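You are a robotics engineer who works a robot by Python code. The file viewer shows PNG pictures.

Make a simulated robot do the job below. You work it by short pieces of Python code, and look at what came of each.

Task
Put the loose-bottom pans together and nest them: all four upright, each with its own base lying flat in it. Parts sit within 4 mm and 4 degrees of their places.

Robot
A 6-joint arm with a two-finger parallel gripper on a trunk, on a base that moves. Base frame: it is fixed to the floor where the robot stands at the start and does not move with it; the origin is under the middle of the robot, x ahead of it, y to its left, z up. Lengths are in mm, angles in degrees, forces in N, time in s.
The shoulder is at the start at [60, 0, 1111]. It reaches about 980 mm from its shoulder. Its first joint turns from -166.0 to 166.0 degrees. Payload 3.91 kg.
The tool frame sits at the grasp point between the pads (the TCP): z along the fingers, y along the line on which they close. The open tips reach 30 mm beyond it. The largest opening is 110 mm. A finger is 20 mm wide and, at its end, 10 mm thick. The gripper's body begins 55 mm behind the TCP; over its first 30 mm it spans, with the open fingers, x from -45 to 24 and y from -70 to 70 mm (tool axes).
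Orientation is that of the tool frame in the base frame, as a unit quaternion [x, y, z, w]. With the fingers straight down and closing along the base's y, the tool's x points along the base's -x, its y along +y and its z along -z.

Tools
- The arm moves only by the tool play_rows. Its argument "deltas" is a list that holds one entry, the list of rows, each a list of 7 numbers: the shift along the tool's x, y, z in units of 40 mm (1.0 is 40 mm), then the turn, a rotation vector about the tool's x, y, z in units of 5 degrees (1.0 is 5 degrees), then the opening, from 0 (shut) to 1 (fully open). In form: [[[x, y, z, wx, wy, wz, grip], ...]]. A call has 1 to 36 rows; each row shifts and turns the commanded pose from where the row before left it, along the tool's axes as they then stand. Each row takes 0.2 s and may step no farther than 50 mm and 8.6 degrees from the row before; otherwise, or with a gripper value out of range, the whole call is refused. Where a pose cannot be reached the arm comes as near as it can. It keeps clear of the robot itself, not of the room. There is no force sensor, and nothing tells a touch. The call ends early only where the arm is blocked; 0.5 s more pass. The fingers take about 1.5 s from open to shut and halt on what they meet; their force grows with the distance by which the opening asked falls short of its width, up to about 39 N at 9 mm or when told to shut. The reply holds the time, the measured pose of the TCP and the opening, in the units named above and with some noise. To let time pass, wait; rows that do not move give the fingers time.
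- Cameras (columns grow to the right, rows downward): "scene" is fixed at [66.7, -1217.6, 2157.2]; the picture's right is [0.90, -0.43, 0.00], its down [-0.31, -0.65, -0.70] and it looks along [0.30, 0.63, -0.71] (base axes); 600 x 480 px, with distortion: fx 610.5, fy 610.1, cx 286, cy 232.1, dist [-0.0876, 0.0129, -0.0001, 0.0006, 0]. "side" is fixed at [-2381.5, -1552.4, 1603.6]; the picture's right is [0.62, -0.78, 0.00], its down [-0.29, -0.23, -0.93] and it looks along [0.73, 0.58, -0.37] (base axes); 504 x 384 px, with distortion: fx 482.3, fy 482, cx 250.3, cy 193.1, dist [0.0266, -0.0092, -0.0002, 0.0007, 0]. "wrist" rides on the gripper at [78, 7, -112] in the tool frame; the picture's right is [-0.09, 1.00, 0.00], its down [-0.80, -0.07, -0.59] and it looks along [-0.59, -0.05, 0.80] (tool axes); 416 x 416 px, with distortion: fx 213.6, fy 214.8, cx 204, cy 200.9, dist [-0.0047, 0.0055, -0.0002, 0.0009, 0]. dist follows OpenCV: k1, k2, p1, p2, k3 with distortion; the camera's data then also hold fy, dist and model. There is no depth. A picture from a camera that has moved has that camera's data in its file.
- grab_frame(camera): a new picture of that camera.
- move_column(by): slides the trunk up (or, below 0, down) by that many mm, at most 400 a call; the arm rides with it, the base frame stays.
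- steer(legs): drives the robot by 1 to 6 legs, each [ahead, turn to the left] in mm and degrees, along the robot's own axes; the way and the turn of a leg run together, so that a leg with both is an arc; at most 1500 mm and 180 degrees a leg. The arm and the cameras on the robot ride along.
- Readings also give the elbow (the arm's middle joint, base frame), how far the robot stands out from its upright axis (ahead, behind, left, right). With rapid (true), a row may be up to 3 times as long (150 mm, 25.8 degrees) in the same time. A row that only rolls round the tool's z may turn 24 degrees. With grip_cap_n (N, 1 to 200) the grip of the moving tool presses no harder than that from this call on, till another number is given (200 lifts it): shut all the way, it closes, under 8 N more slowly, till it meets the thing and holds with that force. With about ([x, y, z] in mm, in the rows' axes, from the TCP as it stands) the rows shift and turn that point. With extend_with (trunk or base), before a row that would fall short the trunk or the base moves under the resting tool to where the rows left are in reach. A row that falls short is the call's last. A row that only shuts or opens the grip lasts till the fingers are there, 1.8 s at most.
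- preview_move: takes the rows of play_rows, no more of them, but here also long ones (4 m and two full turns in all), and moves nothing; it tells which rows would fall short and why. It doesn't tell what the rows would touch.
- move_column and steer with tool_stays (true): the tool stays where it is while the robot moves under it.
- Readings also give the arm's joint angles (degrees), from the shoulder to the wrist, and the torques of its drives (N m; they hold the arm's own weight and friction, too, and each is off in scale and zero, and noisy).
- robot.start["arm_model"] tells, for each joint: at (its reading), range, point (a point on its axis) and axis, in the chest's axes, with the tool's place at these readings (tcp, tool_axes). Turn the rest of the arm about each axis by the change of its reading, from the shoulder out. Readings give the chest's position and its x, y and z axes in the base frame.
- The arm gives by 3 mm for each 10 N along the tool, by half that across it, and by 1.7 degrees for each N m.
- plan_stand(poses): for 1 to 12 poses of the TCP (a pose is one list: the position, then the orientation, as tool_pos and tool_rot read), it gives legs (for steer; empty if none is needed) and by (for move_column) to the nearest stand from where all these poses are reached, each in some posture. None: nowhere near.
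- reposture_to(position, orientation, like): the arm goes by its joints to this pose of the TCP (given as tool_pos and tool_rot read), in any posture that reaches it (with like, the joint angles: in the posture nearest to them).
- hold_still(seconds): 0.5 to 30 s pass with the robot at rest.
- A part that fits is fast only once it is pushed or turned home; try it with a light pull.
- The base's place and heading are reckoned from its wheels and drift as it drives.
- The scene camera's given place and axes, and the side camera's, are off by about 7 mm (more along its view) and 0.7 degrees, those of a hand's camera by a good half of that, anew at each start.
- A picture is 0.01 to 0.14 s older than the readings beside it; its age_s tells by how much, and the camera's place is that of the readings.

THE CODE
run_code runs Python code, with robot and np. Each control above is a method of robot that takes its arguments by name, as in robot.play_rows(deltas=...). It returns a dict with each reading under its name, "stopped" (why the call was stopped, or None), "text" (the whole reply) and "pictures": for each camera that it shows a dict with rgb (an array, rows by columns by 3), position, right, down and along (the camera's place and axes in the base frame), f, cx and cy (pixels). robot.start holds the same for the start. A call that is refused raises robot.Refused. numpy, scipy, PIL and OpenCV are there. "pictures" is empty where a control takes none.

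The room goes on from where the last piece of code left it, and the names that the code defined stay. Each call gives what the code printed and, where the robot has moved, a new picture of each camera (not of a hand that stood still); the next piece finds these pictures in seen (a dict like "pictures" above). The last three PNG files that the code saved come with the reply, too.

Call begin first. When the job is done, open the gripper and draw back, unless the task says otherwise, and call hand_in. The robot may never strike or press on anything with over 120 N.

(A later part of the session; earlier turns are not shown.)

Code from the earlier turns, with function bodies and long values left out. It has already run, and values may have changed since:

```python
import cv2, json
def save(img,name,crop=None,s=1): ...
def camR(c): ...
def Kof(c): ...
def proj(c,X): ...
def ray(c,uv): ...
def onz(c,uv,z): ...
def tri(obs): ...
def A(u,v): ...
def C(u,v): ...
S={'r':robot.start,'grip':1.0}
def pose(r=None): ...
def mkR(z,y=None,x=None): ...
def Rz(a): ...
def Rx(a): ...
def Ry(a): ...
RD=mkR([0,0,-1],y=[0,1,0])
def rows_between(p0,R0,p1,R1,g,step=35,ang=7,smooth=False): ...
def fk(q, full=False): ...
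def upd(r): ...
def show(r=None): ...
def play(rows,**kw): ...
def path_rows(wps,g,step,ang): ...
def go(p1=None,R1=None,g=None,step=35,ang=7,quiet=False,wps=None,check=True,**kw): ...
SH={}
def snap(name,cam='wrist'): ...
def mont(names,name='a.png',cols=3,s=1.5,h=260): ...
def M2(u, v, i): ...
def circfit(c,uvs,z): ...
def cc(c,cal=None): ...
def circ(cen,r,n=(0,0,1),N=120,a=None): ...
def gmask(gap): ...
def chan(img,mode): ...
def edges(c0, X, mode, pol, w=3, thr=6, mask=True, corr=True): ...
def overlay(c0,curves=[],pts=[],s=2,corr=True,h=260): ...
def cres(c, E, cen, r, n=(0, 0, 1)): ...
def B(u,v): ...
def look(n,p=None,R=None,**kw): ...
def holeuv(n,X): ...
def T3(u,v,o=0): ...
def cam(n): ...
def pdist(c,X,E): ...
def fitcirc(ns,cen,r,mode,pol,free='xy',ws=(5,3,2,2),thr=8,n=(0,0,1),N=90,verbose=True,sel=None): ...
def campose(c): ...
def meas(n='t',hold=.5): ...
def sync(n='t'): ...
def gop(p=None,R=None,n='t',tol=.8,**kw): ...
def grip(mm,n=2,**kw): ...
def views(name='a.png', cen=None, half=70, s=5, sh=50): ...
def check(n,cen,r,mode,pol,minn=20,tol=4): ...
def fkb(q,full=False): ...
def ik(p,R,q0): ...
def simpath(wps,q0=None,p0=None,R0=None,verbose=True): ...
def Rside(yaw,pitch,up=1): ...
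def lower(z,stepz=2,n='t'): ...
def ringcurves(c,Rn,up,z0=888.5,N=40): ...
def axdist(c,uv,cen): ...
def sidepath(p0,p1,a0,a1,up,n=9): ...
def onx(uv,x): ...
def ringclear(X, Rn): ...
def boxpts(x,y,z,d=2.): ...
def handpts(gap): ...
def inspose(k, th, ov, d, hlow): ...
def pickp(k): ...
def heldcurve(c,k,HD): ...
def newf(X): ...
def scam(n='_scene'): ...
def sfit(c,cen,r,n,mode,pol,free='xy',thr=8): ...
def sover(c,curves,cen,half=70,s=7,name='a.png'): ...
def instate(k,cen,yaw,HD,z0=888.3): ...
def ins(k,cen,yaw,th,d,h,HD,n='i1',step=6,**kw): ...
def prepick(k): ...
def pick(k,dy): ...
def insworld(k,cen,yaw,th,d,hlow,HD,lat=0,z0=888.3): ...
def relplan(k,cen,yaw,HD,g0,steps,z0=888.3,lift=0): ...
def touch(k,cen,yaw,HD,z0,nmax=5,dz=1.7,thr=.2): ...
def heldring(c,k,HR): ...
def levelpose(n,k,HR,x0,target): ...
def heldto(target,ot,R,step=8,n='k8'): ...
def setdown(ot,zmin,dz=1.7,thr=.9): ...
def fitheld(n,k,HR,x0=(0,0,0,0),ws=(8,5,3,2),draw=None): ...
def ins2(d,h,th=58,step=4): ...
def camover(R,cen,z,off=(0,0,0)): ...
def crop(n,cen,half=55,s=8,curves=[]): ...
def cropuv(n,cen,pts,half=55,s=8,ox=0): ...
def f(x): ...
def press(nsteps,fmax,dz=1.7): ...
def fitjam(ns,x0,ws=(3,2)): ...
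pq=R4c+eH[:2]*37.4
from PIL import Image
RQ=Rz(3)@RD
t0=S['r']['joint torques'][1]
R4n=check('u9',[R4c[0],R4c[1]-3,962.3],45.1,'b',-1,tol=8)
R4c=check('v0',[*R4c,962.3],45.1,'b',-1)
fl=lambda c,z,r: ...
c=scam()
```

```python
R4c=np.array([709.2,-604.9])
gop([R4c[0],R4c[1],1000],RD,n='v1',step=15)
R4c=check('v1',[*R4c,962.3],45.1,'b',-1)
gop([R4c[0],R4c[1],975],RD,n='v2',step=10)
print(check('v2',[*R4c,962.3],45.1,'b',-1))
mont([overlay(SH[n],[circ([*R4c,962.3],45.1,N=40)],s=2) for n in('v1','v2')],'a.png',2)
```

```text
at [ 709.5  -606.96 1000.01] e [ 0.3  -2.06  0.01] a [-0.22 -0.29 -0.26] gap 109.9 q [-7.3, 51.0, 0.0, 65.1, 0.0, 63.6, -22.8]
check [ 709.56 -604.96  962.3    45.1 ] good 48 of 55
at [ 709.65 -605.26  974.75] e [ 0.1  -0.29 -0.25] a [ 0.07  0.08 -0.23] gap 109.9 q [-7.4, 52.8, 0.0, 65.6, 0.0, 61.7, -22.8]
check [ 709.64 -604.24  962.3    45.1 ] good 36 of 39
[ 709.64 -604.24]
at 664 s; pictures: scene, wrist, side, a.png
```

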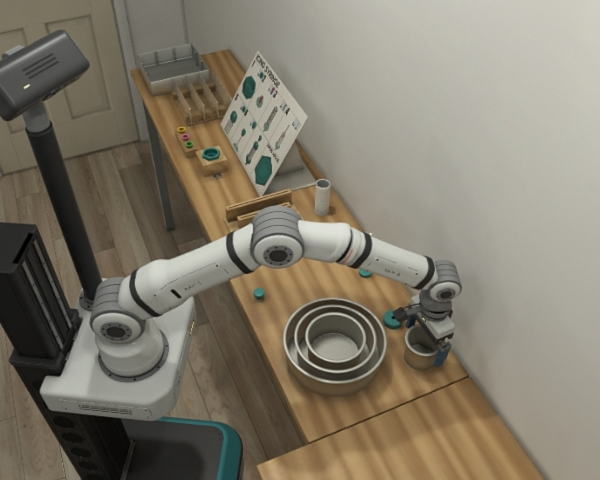

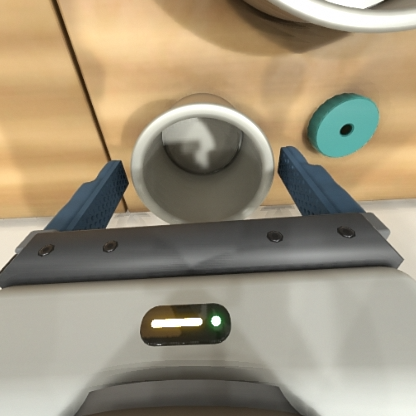

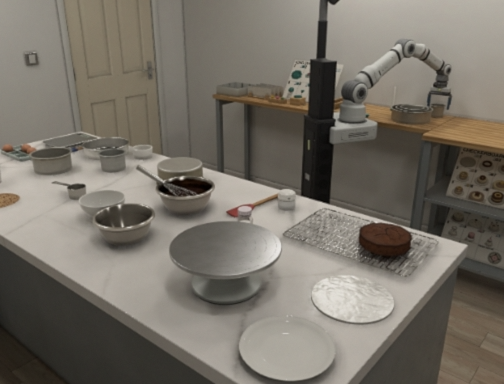

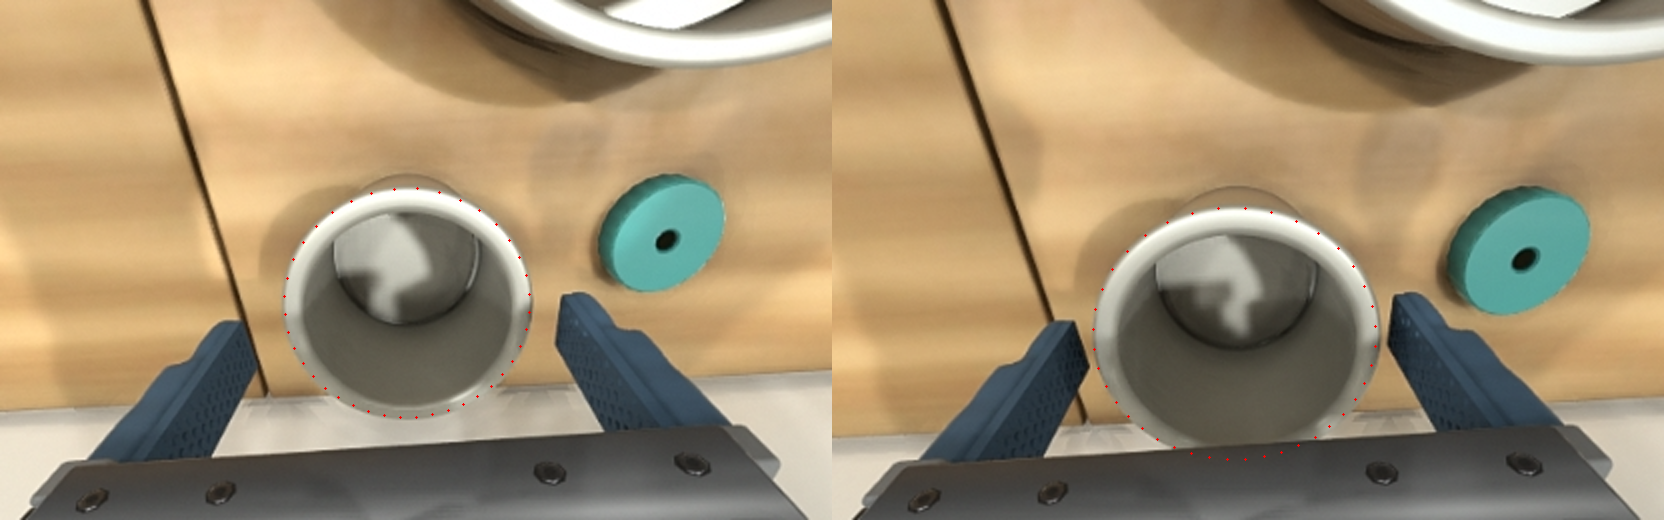

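```python
grip(95,n=3);grip(78,n=5,grip_cap_n=20);sync('v3')
x=fitcirc(['v3'],[*R4c,962.3],45.1,'b',-1,'xy');print(x,S['cp'],S['r']['finger_gap'])
rim_t=S['cR'].T@(np.array(x[:3])-S['cp']);ot4=S['cR'].T@(np.array([x[0],x[1],888.3])-S['cp']);print(rim_t,ot4)
go(S['cp']+[0,0,25],RD,step=8,quiet=True);sync('v4');print(S['cp'],S['r']['finger_gap'],S['r']['joint torques'])
def held(n):
    c=SH[n];p,R=c['mp'],c['mR'];ax=R@(rim_t-ot4);ax/=np.linalg.norm(ax)
    return [circ(p+R@rim_t,45.1,ax,N=40),circ(p+R@ot4,38.1,ax,N=40),circ(p+R@ot4+4.3*ax,35.9,ax,N=40)]
mont([crop(n,SH[n]['mp']+[0,0,-40],half=90,s=4,curves=held(n)) for n in('v3','v4')],'a.png',2)
views('b.png',[*R4c,950],half=45,sh=28)
```

```text
gap 95.0 pos [709.2, -603.9, 974.8] tq [-0.32, -28.47, -0.28, -8.61, -0.12, -0.01, 0.03]
gap 90.6 pos [709.7, -604.2, 975.3] tq [-0.1, -27.71, -0.32, -8.8, -0.06, -0.12, 0.02]
['v3'] [ 710.15 -604.25  962.3    45.1 ] n 33 med 0.18
[ 710.15 -604.25  962.3    45.1 ] [ 710.26 -604.13  975.43] 90.6
[ 0.1  -0.13 13.13] [ 0.05 -0.18 87.13]
[ 709.76 -605.93  998.38] 90.6 [-0.3, -28.51, -0.31, -9.16, -0.09, 0.02, 0.0]
at 668 s; pictures: scene, wrist, side, a.png, b.png
```

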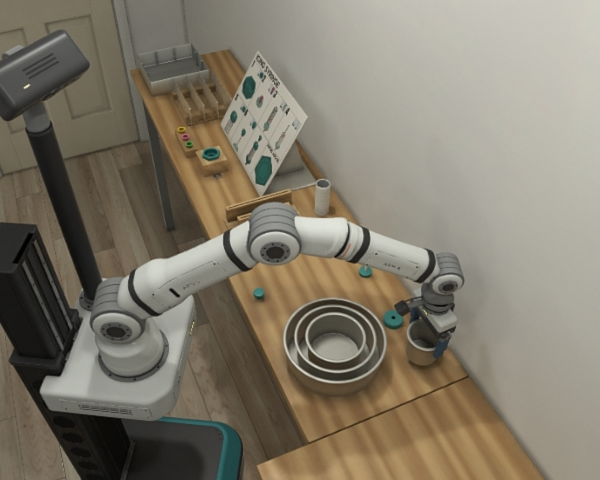

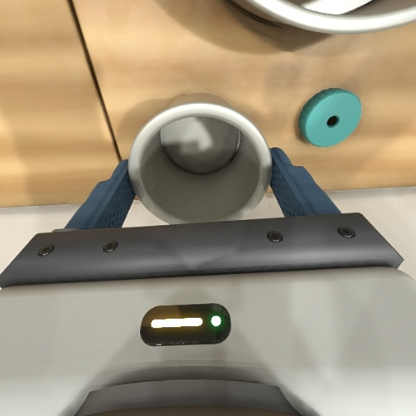

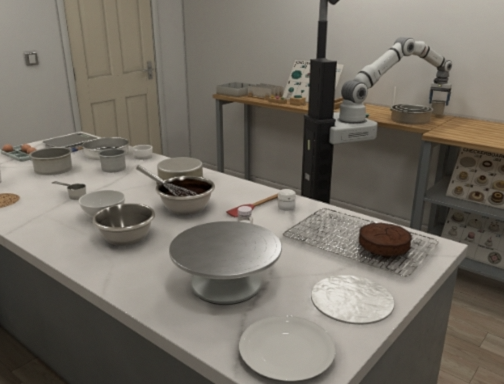

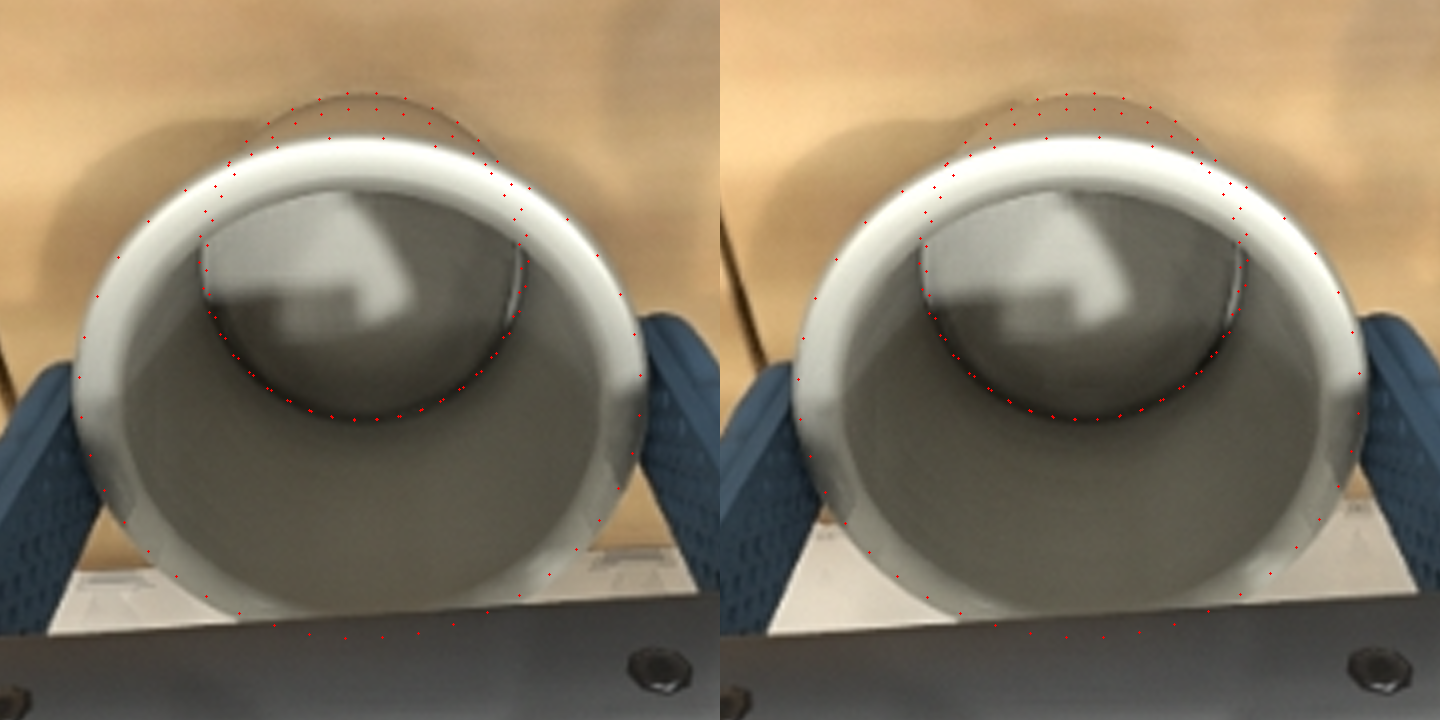

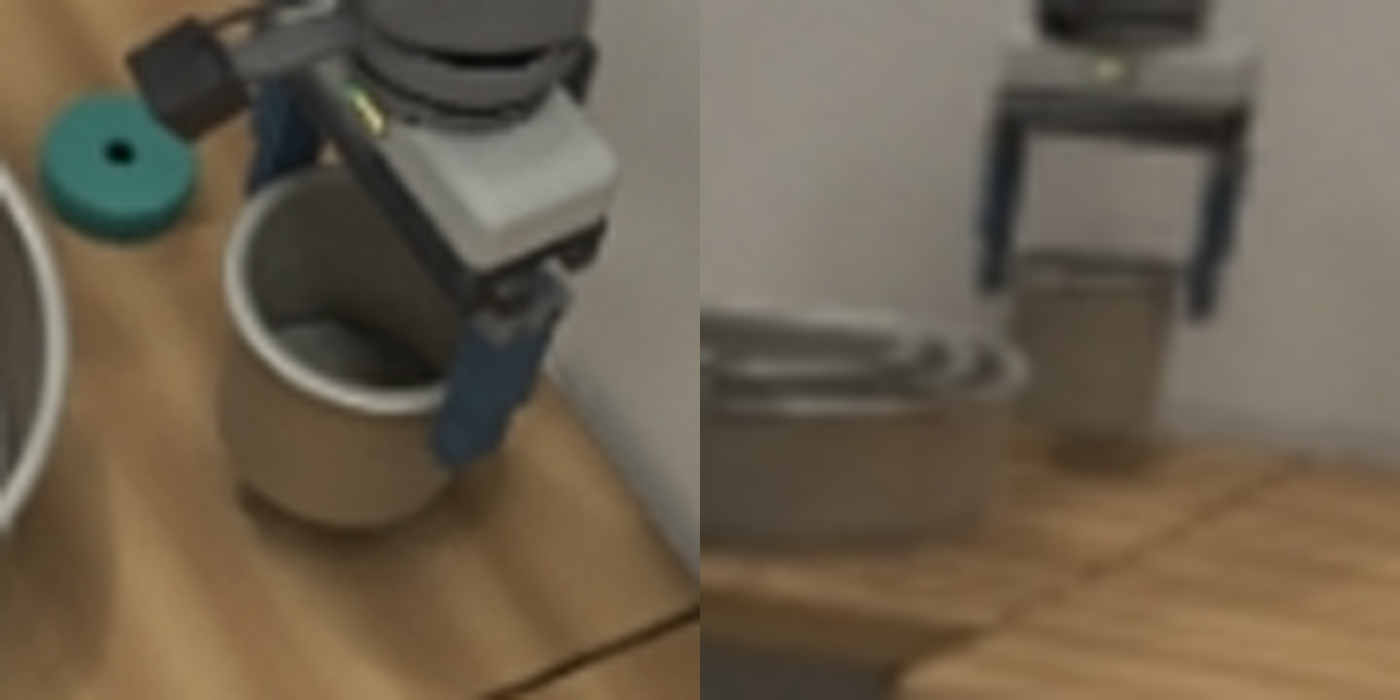

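```python
T4=np.array([520.2,-510.7])
go(wps=[([S['cp'][0],S['cp'][1],1100],RD),([T4[0],T4[1],1100],RD)],step=14,quiet=True);sync('w0')
print(S['cp'],S['r']['finger_gap'],S['r']['joint torques'])
heldto([*T4,990],ot4,RD,n='w1')
for k,(z,r) in enumerate([(962.9,121.3),(968,95.9),(973,70.5)]):
    fitcirc(['w0'],[*T4,z],r,'b',-1,'xy');fitcirc(['w1'],[*T4,z],r,'b',-1,'xy')
cur=[circ([*T4,z],r,N=60) for z,r in[(962.9,121.3),(968,95.9),(973,70.5)]]
mont([overlay(SH[n],cur+held(n),s=2) for n in('w0','w1')],'a.png',2)
views('b.png',[*T4,990],half=70,sh=40)
```

```text
[ 521.49 -509.12 1099.11] 90.6 [-0.09, -17.22, -0.31, -8.96, -0.09, 0.06, 0.04]
bottom [ 520.75 -511.66  990.97] tq [-0.2, -17.82, -0.32, -8.56, -0.08, 0.01, -0.01]
['w0'] [ 521.04 -509.62  962.9   121.3 ] n 36 med 0.08
['w1'] [ 521.02 -510.09  962.9   121.3 ] n 37 med 0.13
['w0'] [ 521.5  -510.16  968.     95.9 ] n 53 med 0.23
['w1'] [ 521.42 -510.62  968.     95.9 ] n 46 med 0.08
['w0'] [ 521.7  -510.87  973.     70.5 ] n 50 med 0.32
['w1'] [ 521.89 -511.35  973.     70.5 ] n 49 med 0.33
at 675 s; pictures: scene, wrist, side, a.png, b.png
```

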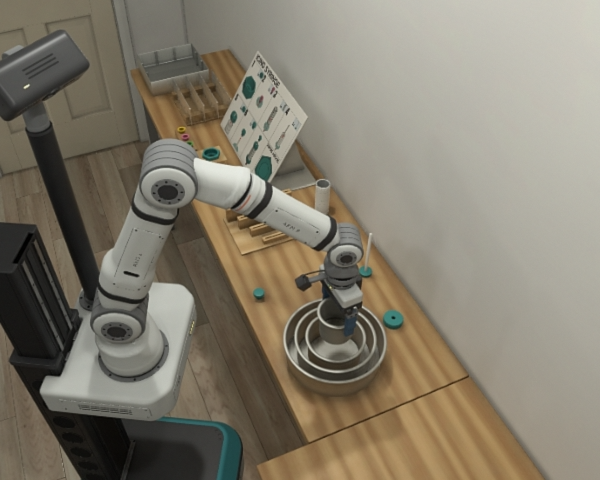

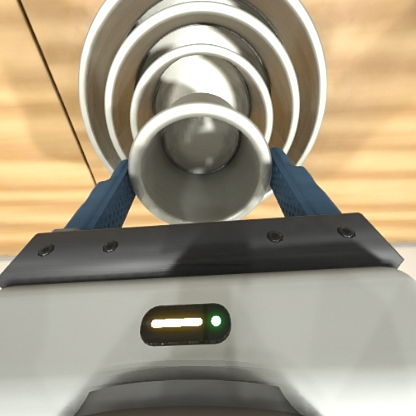

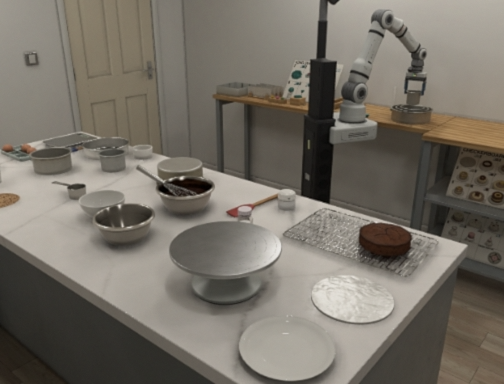

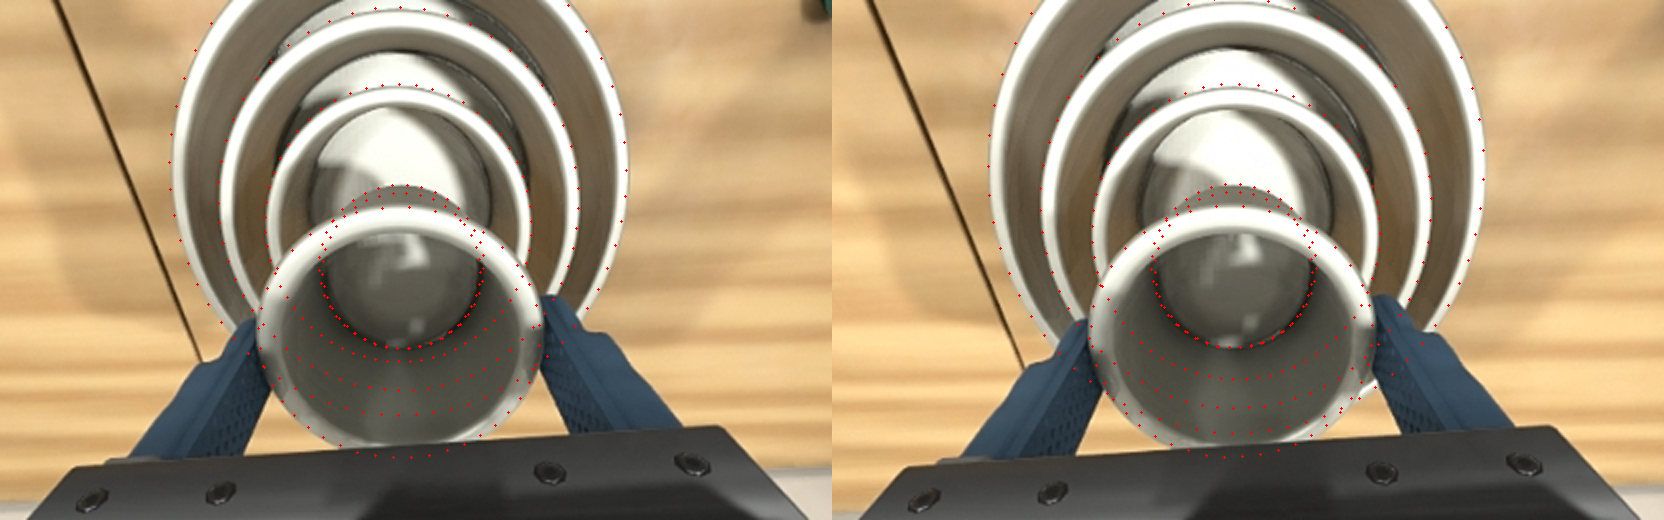

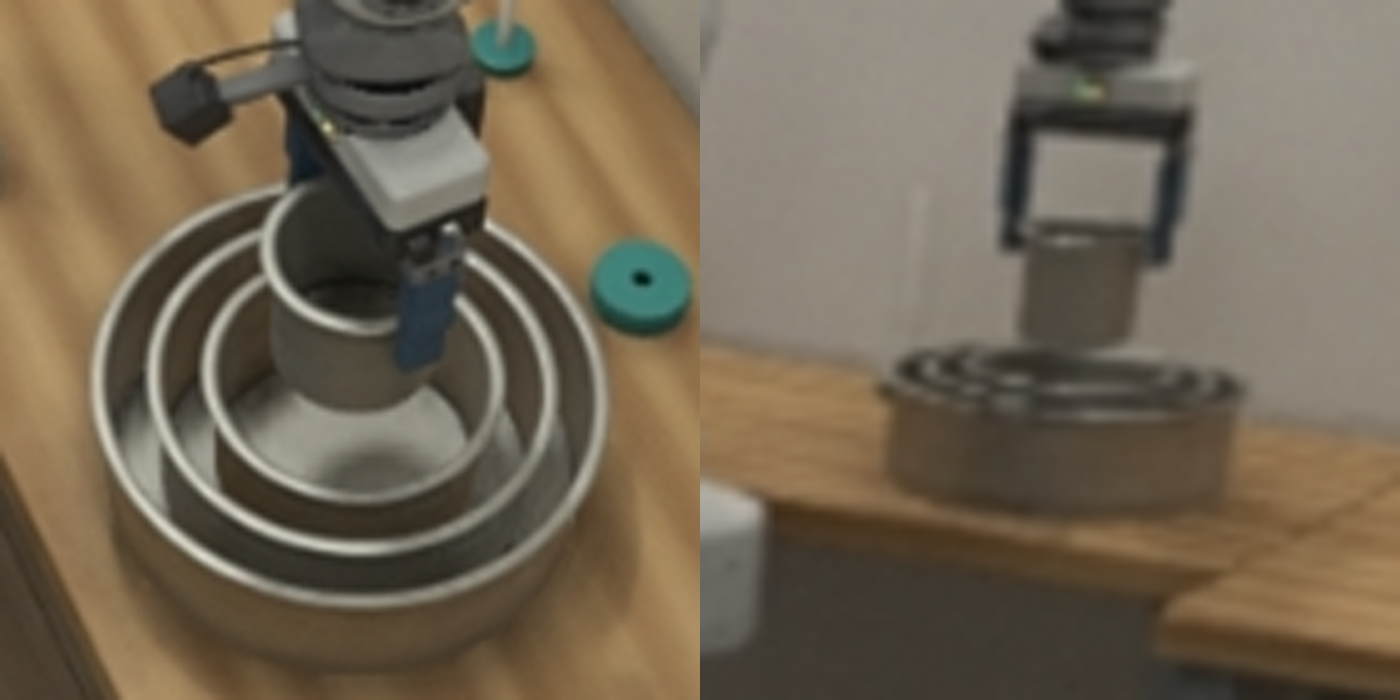

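```python
T4=np.array([521.2,-510.7])
heldto([*T4,940],ot4,RD,n='w2')
heldto([*T4,922],ot4,RD,n='w3')
heldto([*T4,909],ot4,RD,n='w4',step=5)
for k,(z,r) in enumerate([(962.9,121.3),(968,95.9),(973,70.5)]):
    for n in('w3','w4'):
        try:fitcirc([n],[*T4,z],r,'b',-1,'xy')
        except Exception as e:print(e)
cur=[circ([*T4,z],r,N=60) for z,r in[(962.9,121.3),(968,95.9),(973,70.5)]]
mont([overlay(SH[n],cur+held(n),s=2) for n in('w3','w4')],'a.png',2)
views('b.png',[*T4,960],half=70,sh=40)
```

```text
bottom [ 519.9  -510.62  940.12] tq [-0.28, -18.84, -0.28, -7.88, -0.11, 0.02, 0.05]
bottom [ 521.81 -510.51  922.03] tq [-0.07, -19.3, -0.28, -7.61, -0.11, 0.04, 0.01]
bottom [ 521.06 -511.38  909.11] tq [-0.22, -19.48, -0.37, -7.51, -0.09, 0.0, 0.04]
['w3'] [ 521.19 -508.1   962.9   121.3 ] n 30 med 0.46
['w4'] [ 521.09 -509.79  962.9   121.3 ] n 29 med 0.39
['w3'] [ 522.05 -508.74  968.     95.9 ] n 36 med 0.13
['w4'] [ 521.96 -510.41  968.     95.9 ] n 35 med 0.1
['w3'] [ 522.61 -509.42  973.     70.5 ] n 46 med 0.42
['w4'] [ 522.57 -511.1   973.     70.5 ] n 41 med 0.32
at 681 s; pictures: scene, wrist, side, a.png, b.png
```

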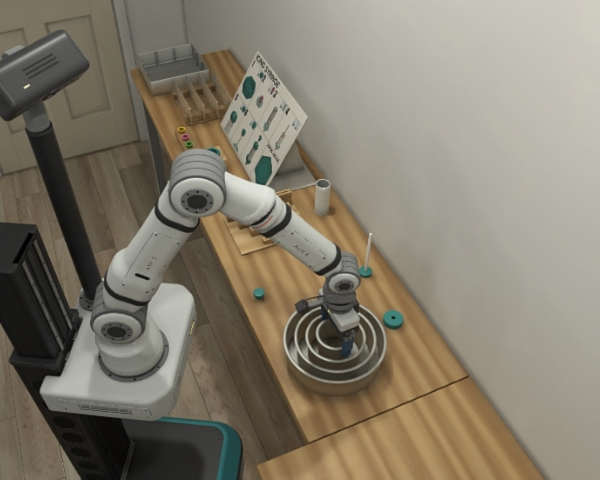

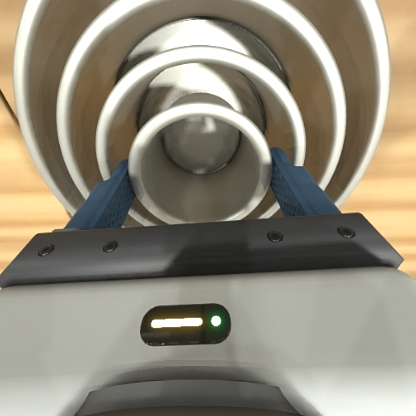

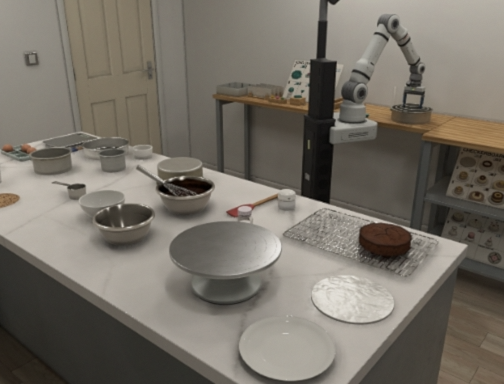

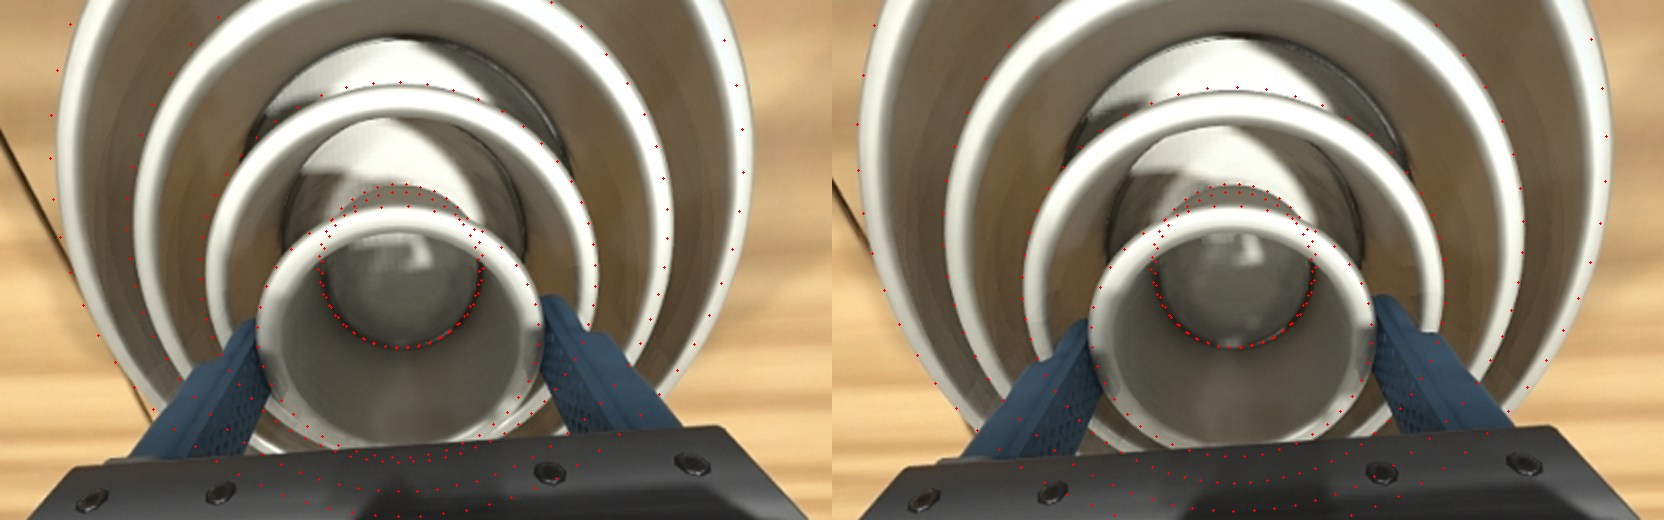

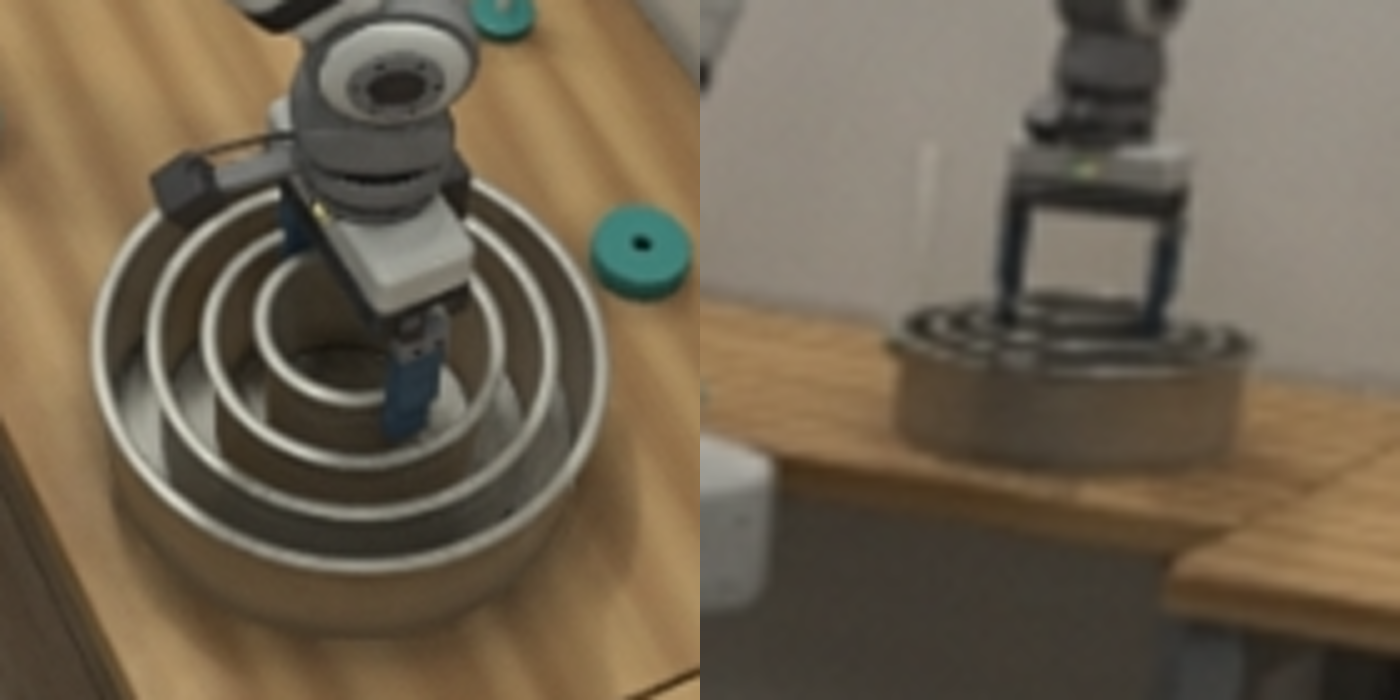

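```python
heldto([521.6,-510.4,905.5],ot4,RD,n='w5',step=5)
def rel(n):
    c=SH[n];b=c['mp']+c['mR']@ot4
    for k,(z,r) in enumerate([(962.9,121.3),(968,95.9),(973,70.5)]):
        x=fitcirc([n],[*T4,z],r,'b',-1,'xy',verbose=False);print(n,k+1,'bottom - rim centre',b[:2]-x[:2])
rel('w5')
setdown(ot4,897)
rel('k9')
cur=[circ([*T4,z],r,N=60) for z,r in[(962.9,121.3),(968,95.9),(973,70.5)]]
mont([overlay(SH[n],held(n),s=2) for n in('w5','k9')],'a.png',2)
```

```text
bottom [ 520.29 -510.05  905.03] tq [-0.22, -19.33, -0.3, -7.41, -0.1, 0.0, 0.02]
w5 1 bottom - rim centre [ 0.69 -0.38]
w5 2 bottom - rim centre [0.08 0.27]
w5 3 bottom - rim centre [-0.1   0.87]
bottom [ 520.93 -510.46  903.49] tq [-0.16, -19.4, -0.4, -7.41, -0.08, 0.02, 0.0]
bottom [ 521.81 -509.34  902.2 ] tq [-0.12, -19.31, -0.18, -7.38, -0.09, 0.02, 0.03]
bottom [ 520.35 -509.65  899.92] tq [-0.07, -19.46, -0.44, -7.33, -0.12, 0.04, 0.01]
bottom [ 520.5  -510.45  897.87] tq [-0.33, -19.26, -0.16, -7.22, -0.13, -0.01, 0.03]
bottom [ 519.99 -510.42  898.13] tq [-0.3, -18.0, -0.34, -6.36, -0.1, -0.14, 0.03]
k9 1 bottom - rim centre [-0.4   0.14]
k9 2 bottom - rim centre [-0.5   0.79]
k9 3 bottom - rim centre [-0.93  1.4 ]
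at 687 s; pictures: scene, wrist, side, a.png
```

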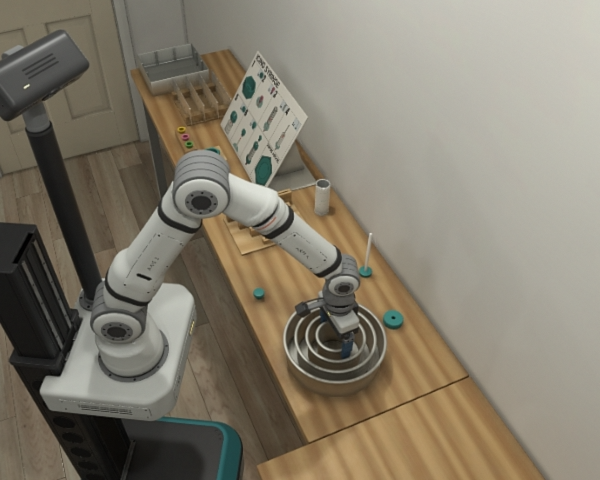

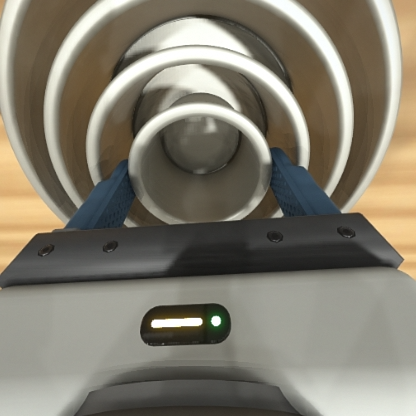

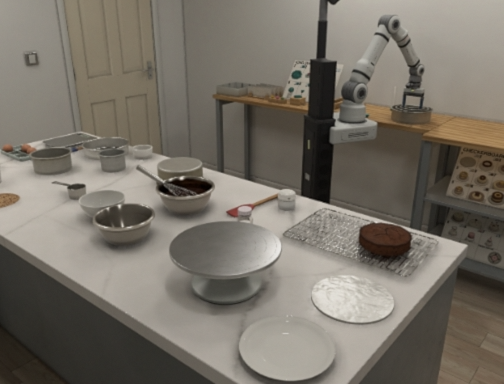

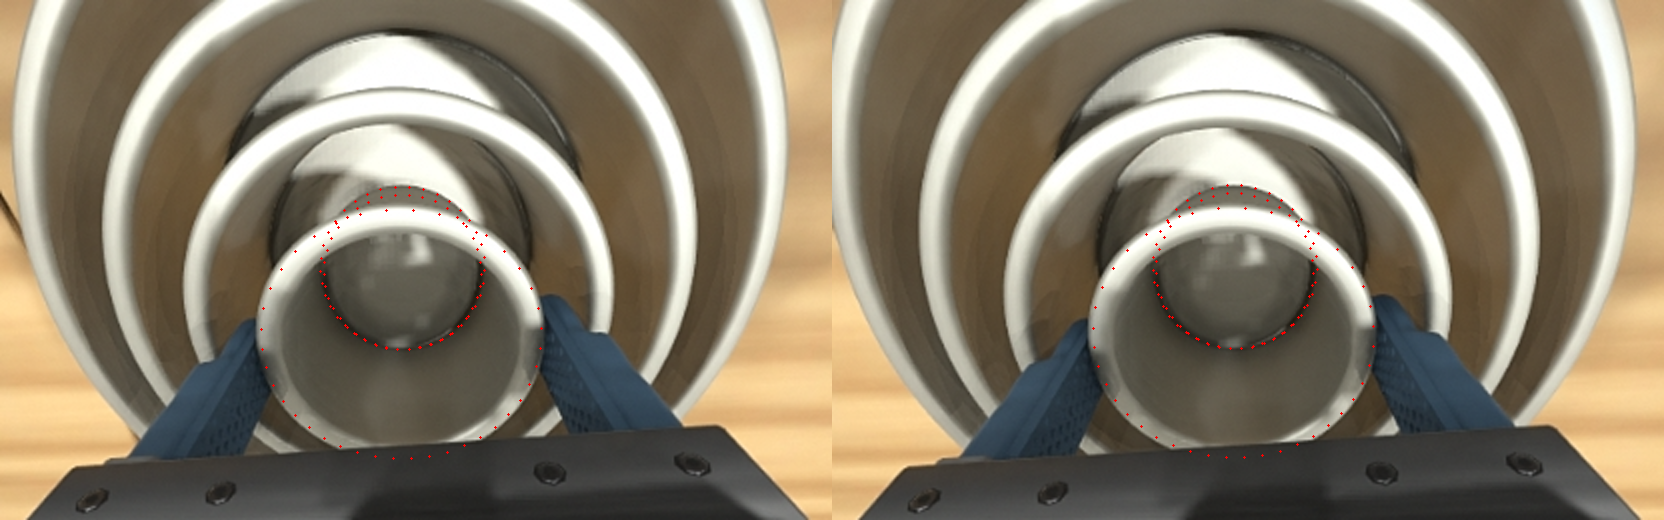

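```python
grip(97,n=4);sync('x0');print(S['cp'])
p0=S['cp'].copy()
go([p0[0],p0[1],p0[2]+30],RD,step=5,quiet=True);sync('x1');print(S['cp'])
go([p0[0],p0[1],1060],RD,step=12,quiet=True);sync('x2');print(S['cp'])
grip(110,n=3,grip_cap_n=200);sync('x2')
RIMS=[(962.6,121.3),(965.8,95.9),(969.0,70.5),(972.2,45.1)]
for z,r in RIMS: fitcirc(['x2'],[*T4,z],r,'b',-1,'xy')
mont([overlay(SH[n],[circ([*T4,z],r,N=60) for z,r in RIMS],s=2) for n in('x0','x2')],'a.png',2)
views('b.png',[*T4,960],half=70,sh=40)
```

```text
gap 97.1 pos [520.5, -509.6, 984.0] tq [-0.25, -19.23, -0.3, -7.0, -0.1, -0.02, 0.02]
[ 520.64 -509.68  985.1 ]
[ 520.53 -508.93 1014.22]
[ 522.37 -508.84 1059.69]
gap 109.8 pos [522.4, -510.4, 1060.1] tq [-0.13, -17.61, -0.41, -7.99, -0.07, 0.01, 0.0]
['x2'] [ 521.64 -507.56  962.6   121.3 ] n 38 med 0.18
['x2'] [ 521.93 -507.86  965.8    95.9 ] n 67 med 0.78
['x2'] [ 522.89 -508.18  969.     70.5 ] n 89 med 0.61
['x2'] [ 521.45 -508.38  972.2    45.1 ] n 90 med 0.59
at 694 s; pictures: scene, wrist, side, a.png, b.png
```

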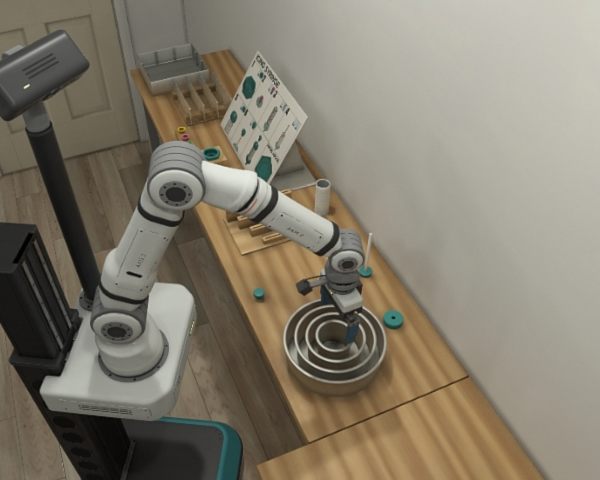

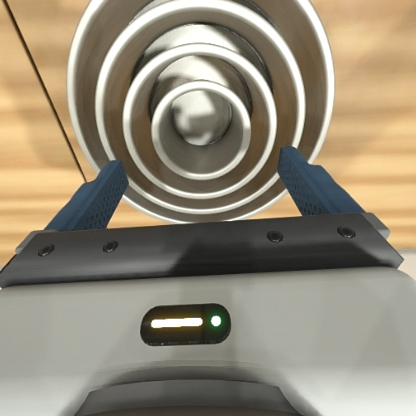

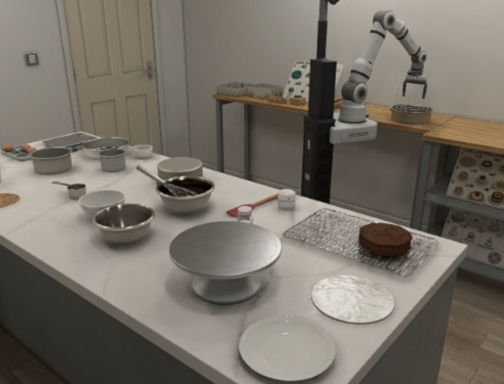

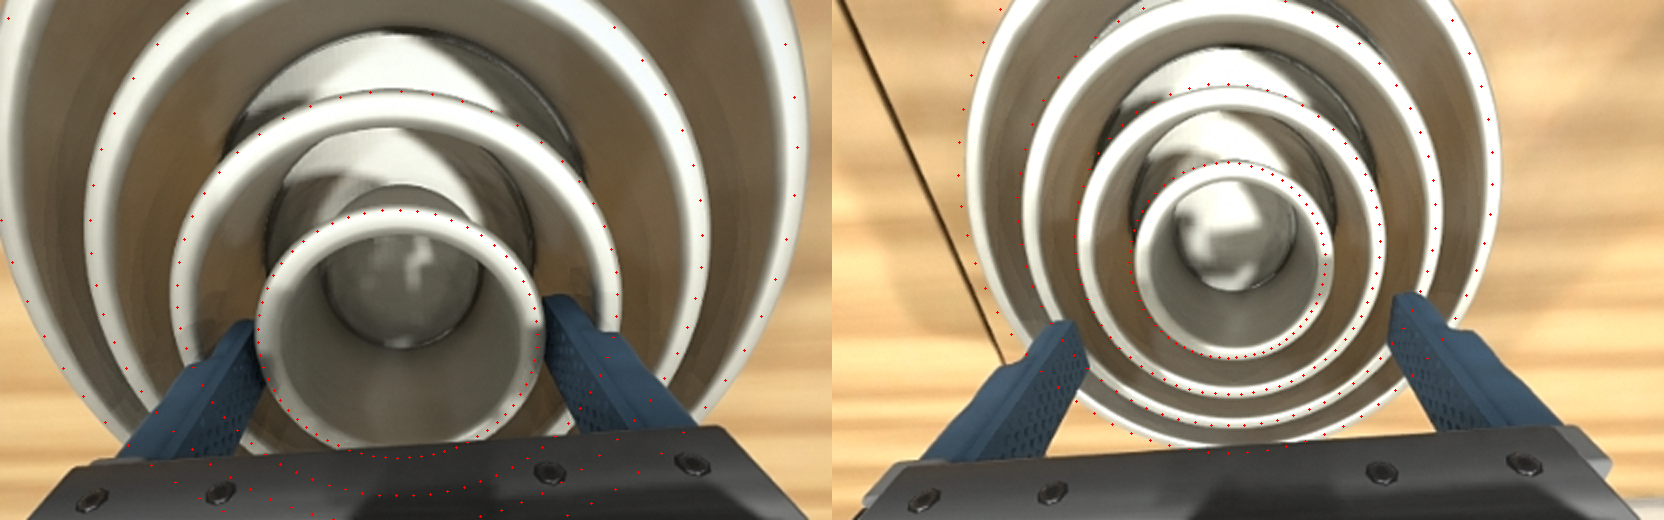

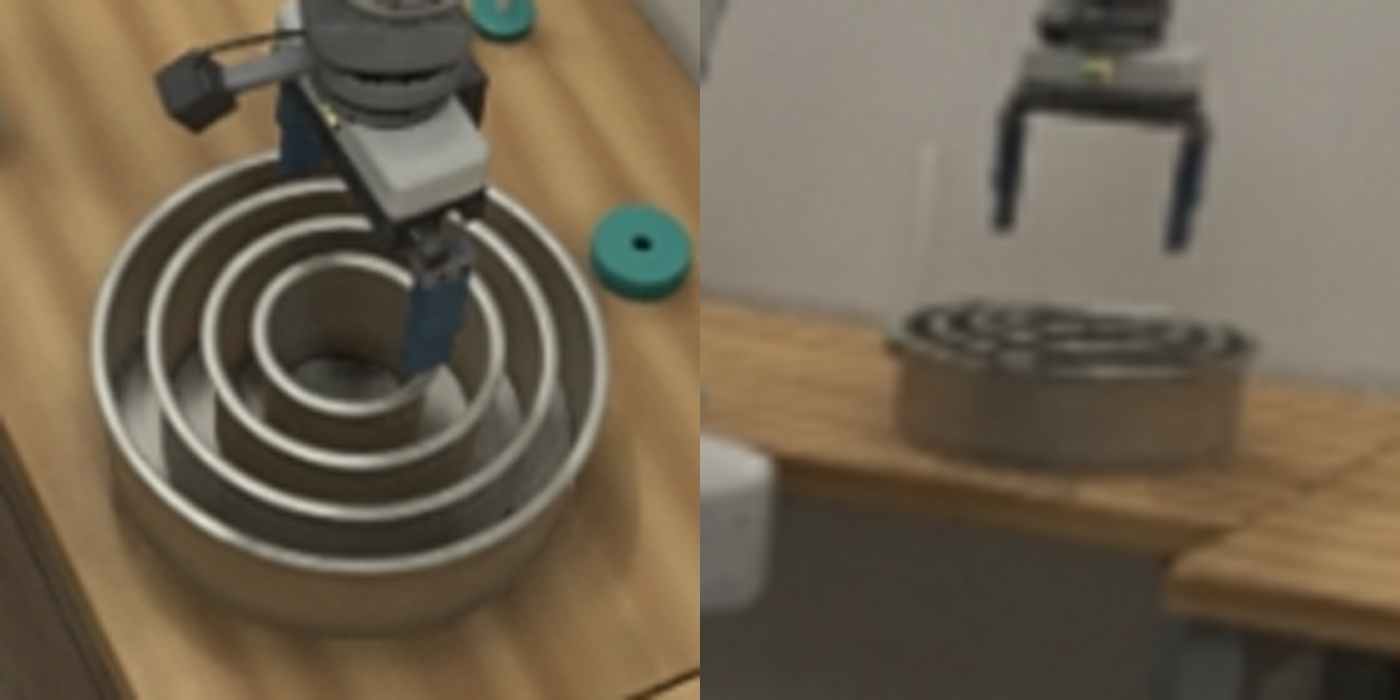

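```python
go([540,-512,1110],RD,step=20,quiet=True);sync('y0')
go([540,-514,1120],Ry(24)@RD,step=20,quiet=True);sync('y1')
print(cc(SH['y1'])['position'],cc(SH['y1'])['along'])
X=[]
for z,r in RIMS:
    x=fitcirc(['y1'],[521,-510,z],r+.4,'b',-1,'xyr');X.append(x)
X=np.array(X);print(np.round(X[:,:2]-X[0,:2],2))
im=cv2.resize(SH['y1']['rgb'][30:290,74:334],None,fx=5,fy=5,interpolation=cv2.INTER_CUBIC);Image.fromarray(im).save('a.png')
```

```text
[ 518.85 -506.37 1248.53] [ 0.21 -0.05 -0.98]
['y1'] [ 519.7  -509.29  962.6   121.3 ] n 48 med 0.11
['y1'] [ 520.44 -509.89  965.8    96.59] n 64 med 0.03
['y1'] [ 520.75 -510.55  969.     71.16] n 90 med 0.04
['y1'] [ 519.39 -509.2   972.2    45.76] n 75 med 0.03
[[ 0.    0.  ]
 [ 0.73 -0.6 ]
 [ 1.05 -1.26]
 [-0.32  0.1 ]]
at 697 s; pictures: scene, wrist, side, a.png
```

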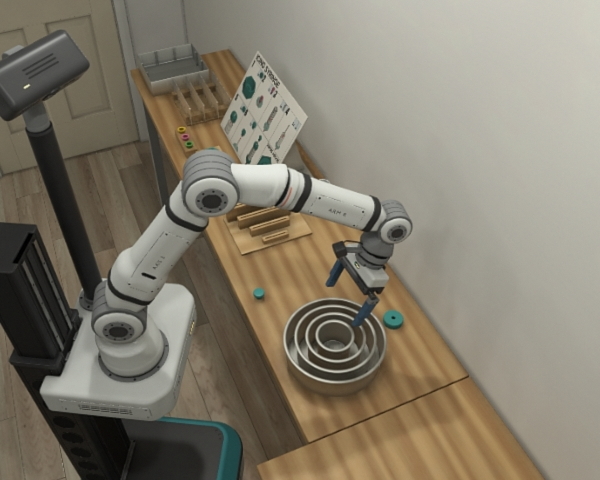

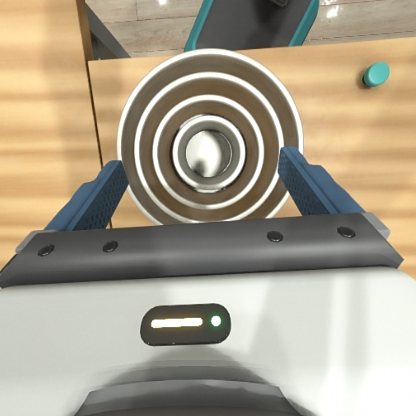

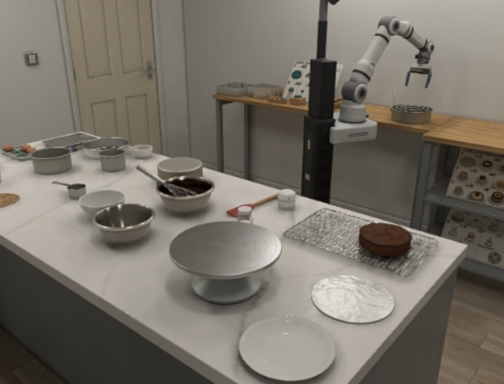

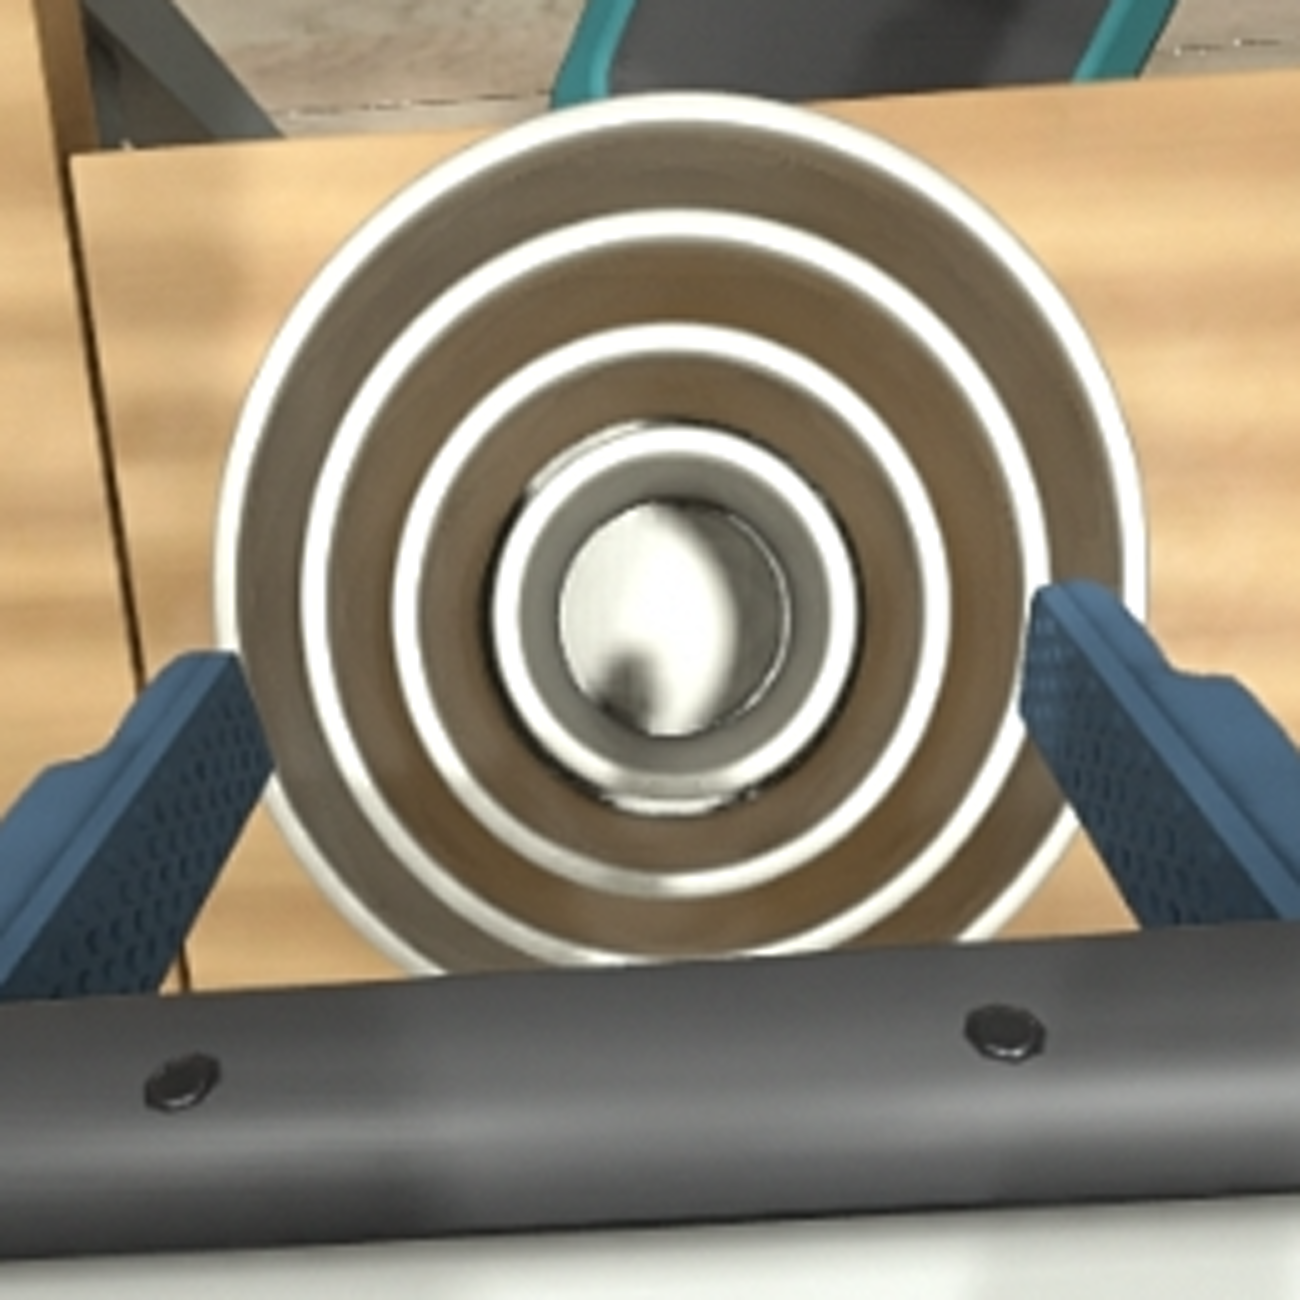

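```python
go([440,-470,1230],RD,step=25,quiet=True);sync('z0');print(S['cp'],S['r']['finger_gap'])
upd(robot.hold_still(seconds=3))
c=scam()
from scipy.optimize import least_squares
for (z,r),x0 in zip(RIMS,X):
    x=sfit(c,[x0[0]-1,x0[1],z],r+.5,np.array([0,0,1.]),'b',-1,free='xyz')
a=robot.start['pictures']['scene']['rgb'];b=c['rgb']
Image.fromarray(np.hstack([cv2.resize(i[30:460,120:500],None,fx=2.2,fy=2.2,interpolation=cv2.INTER_CUBIC) for i in(a,b)])).save('a.png')
views('b.png',[*T4,940],half=65,sh=35)
```

```text
[ 440.88 -470.73 1232.64] 109.8
scene fit [ 519.18 -509.9   963.23  121.8 ] delta [ 0.48 -0.6   0.63  0.  ] n 120 med 0.09
scene fit [ 518.89 -511.75  969.26   96.4 ] delta [-0.55 -1.85  3.46  0.  ] n 117 med 0.06
scene fit [ 519.12 -512.51  973.05   71.  ] delta [-0.62 -1.96  4.05  0.  ] n 119 med 0.06
scene fit [ 518.11 -510.5   975.6    45.6 ] delta [-0.27 -1.3   3.4   0.  ] n 120 med 0.05
at 703 s; pictures: scene, wrist, side, a.png, b.png
```

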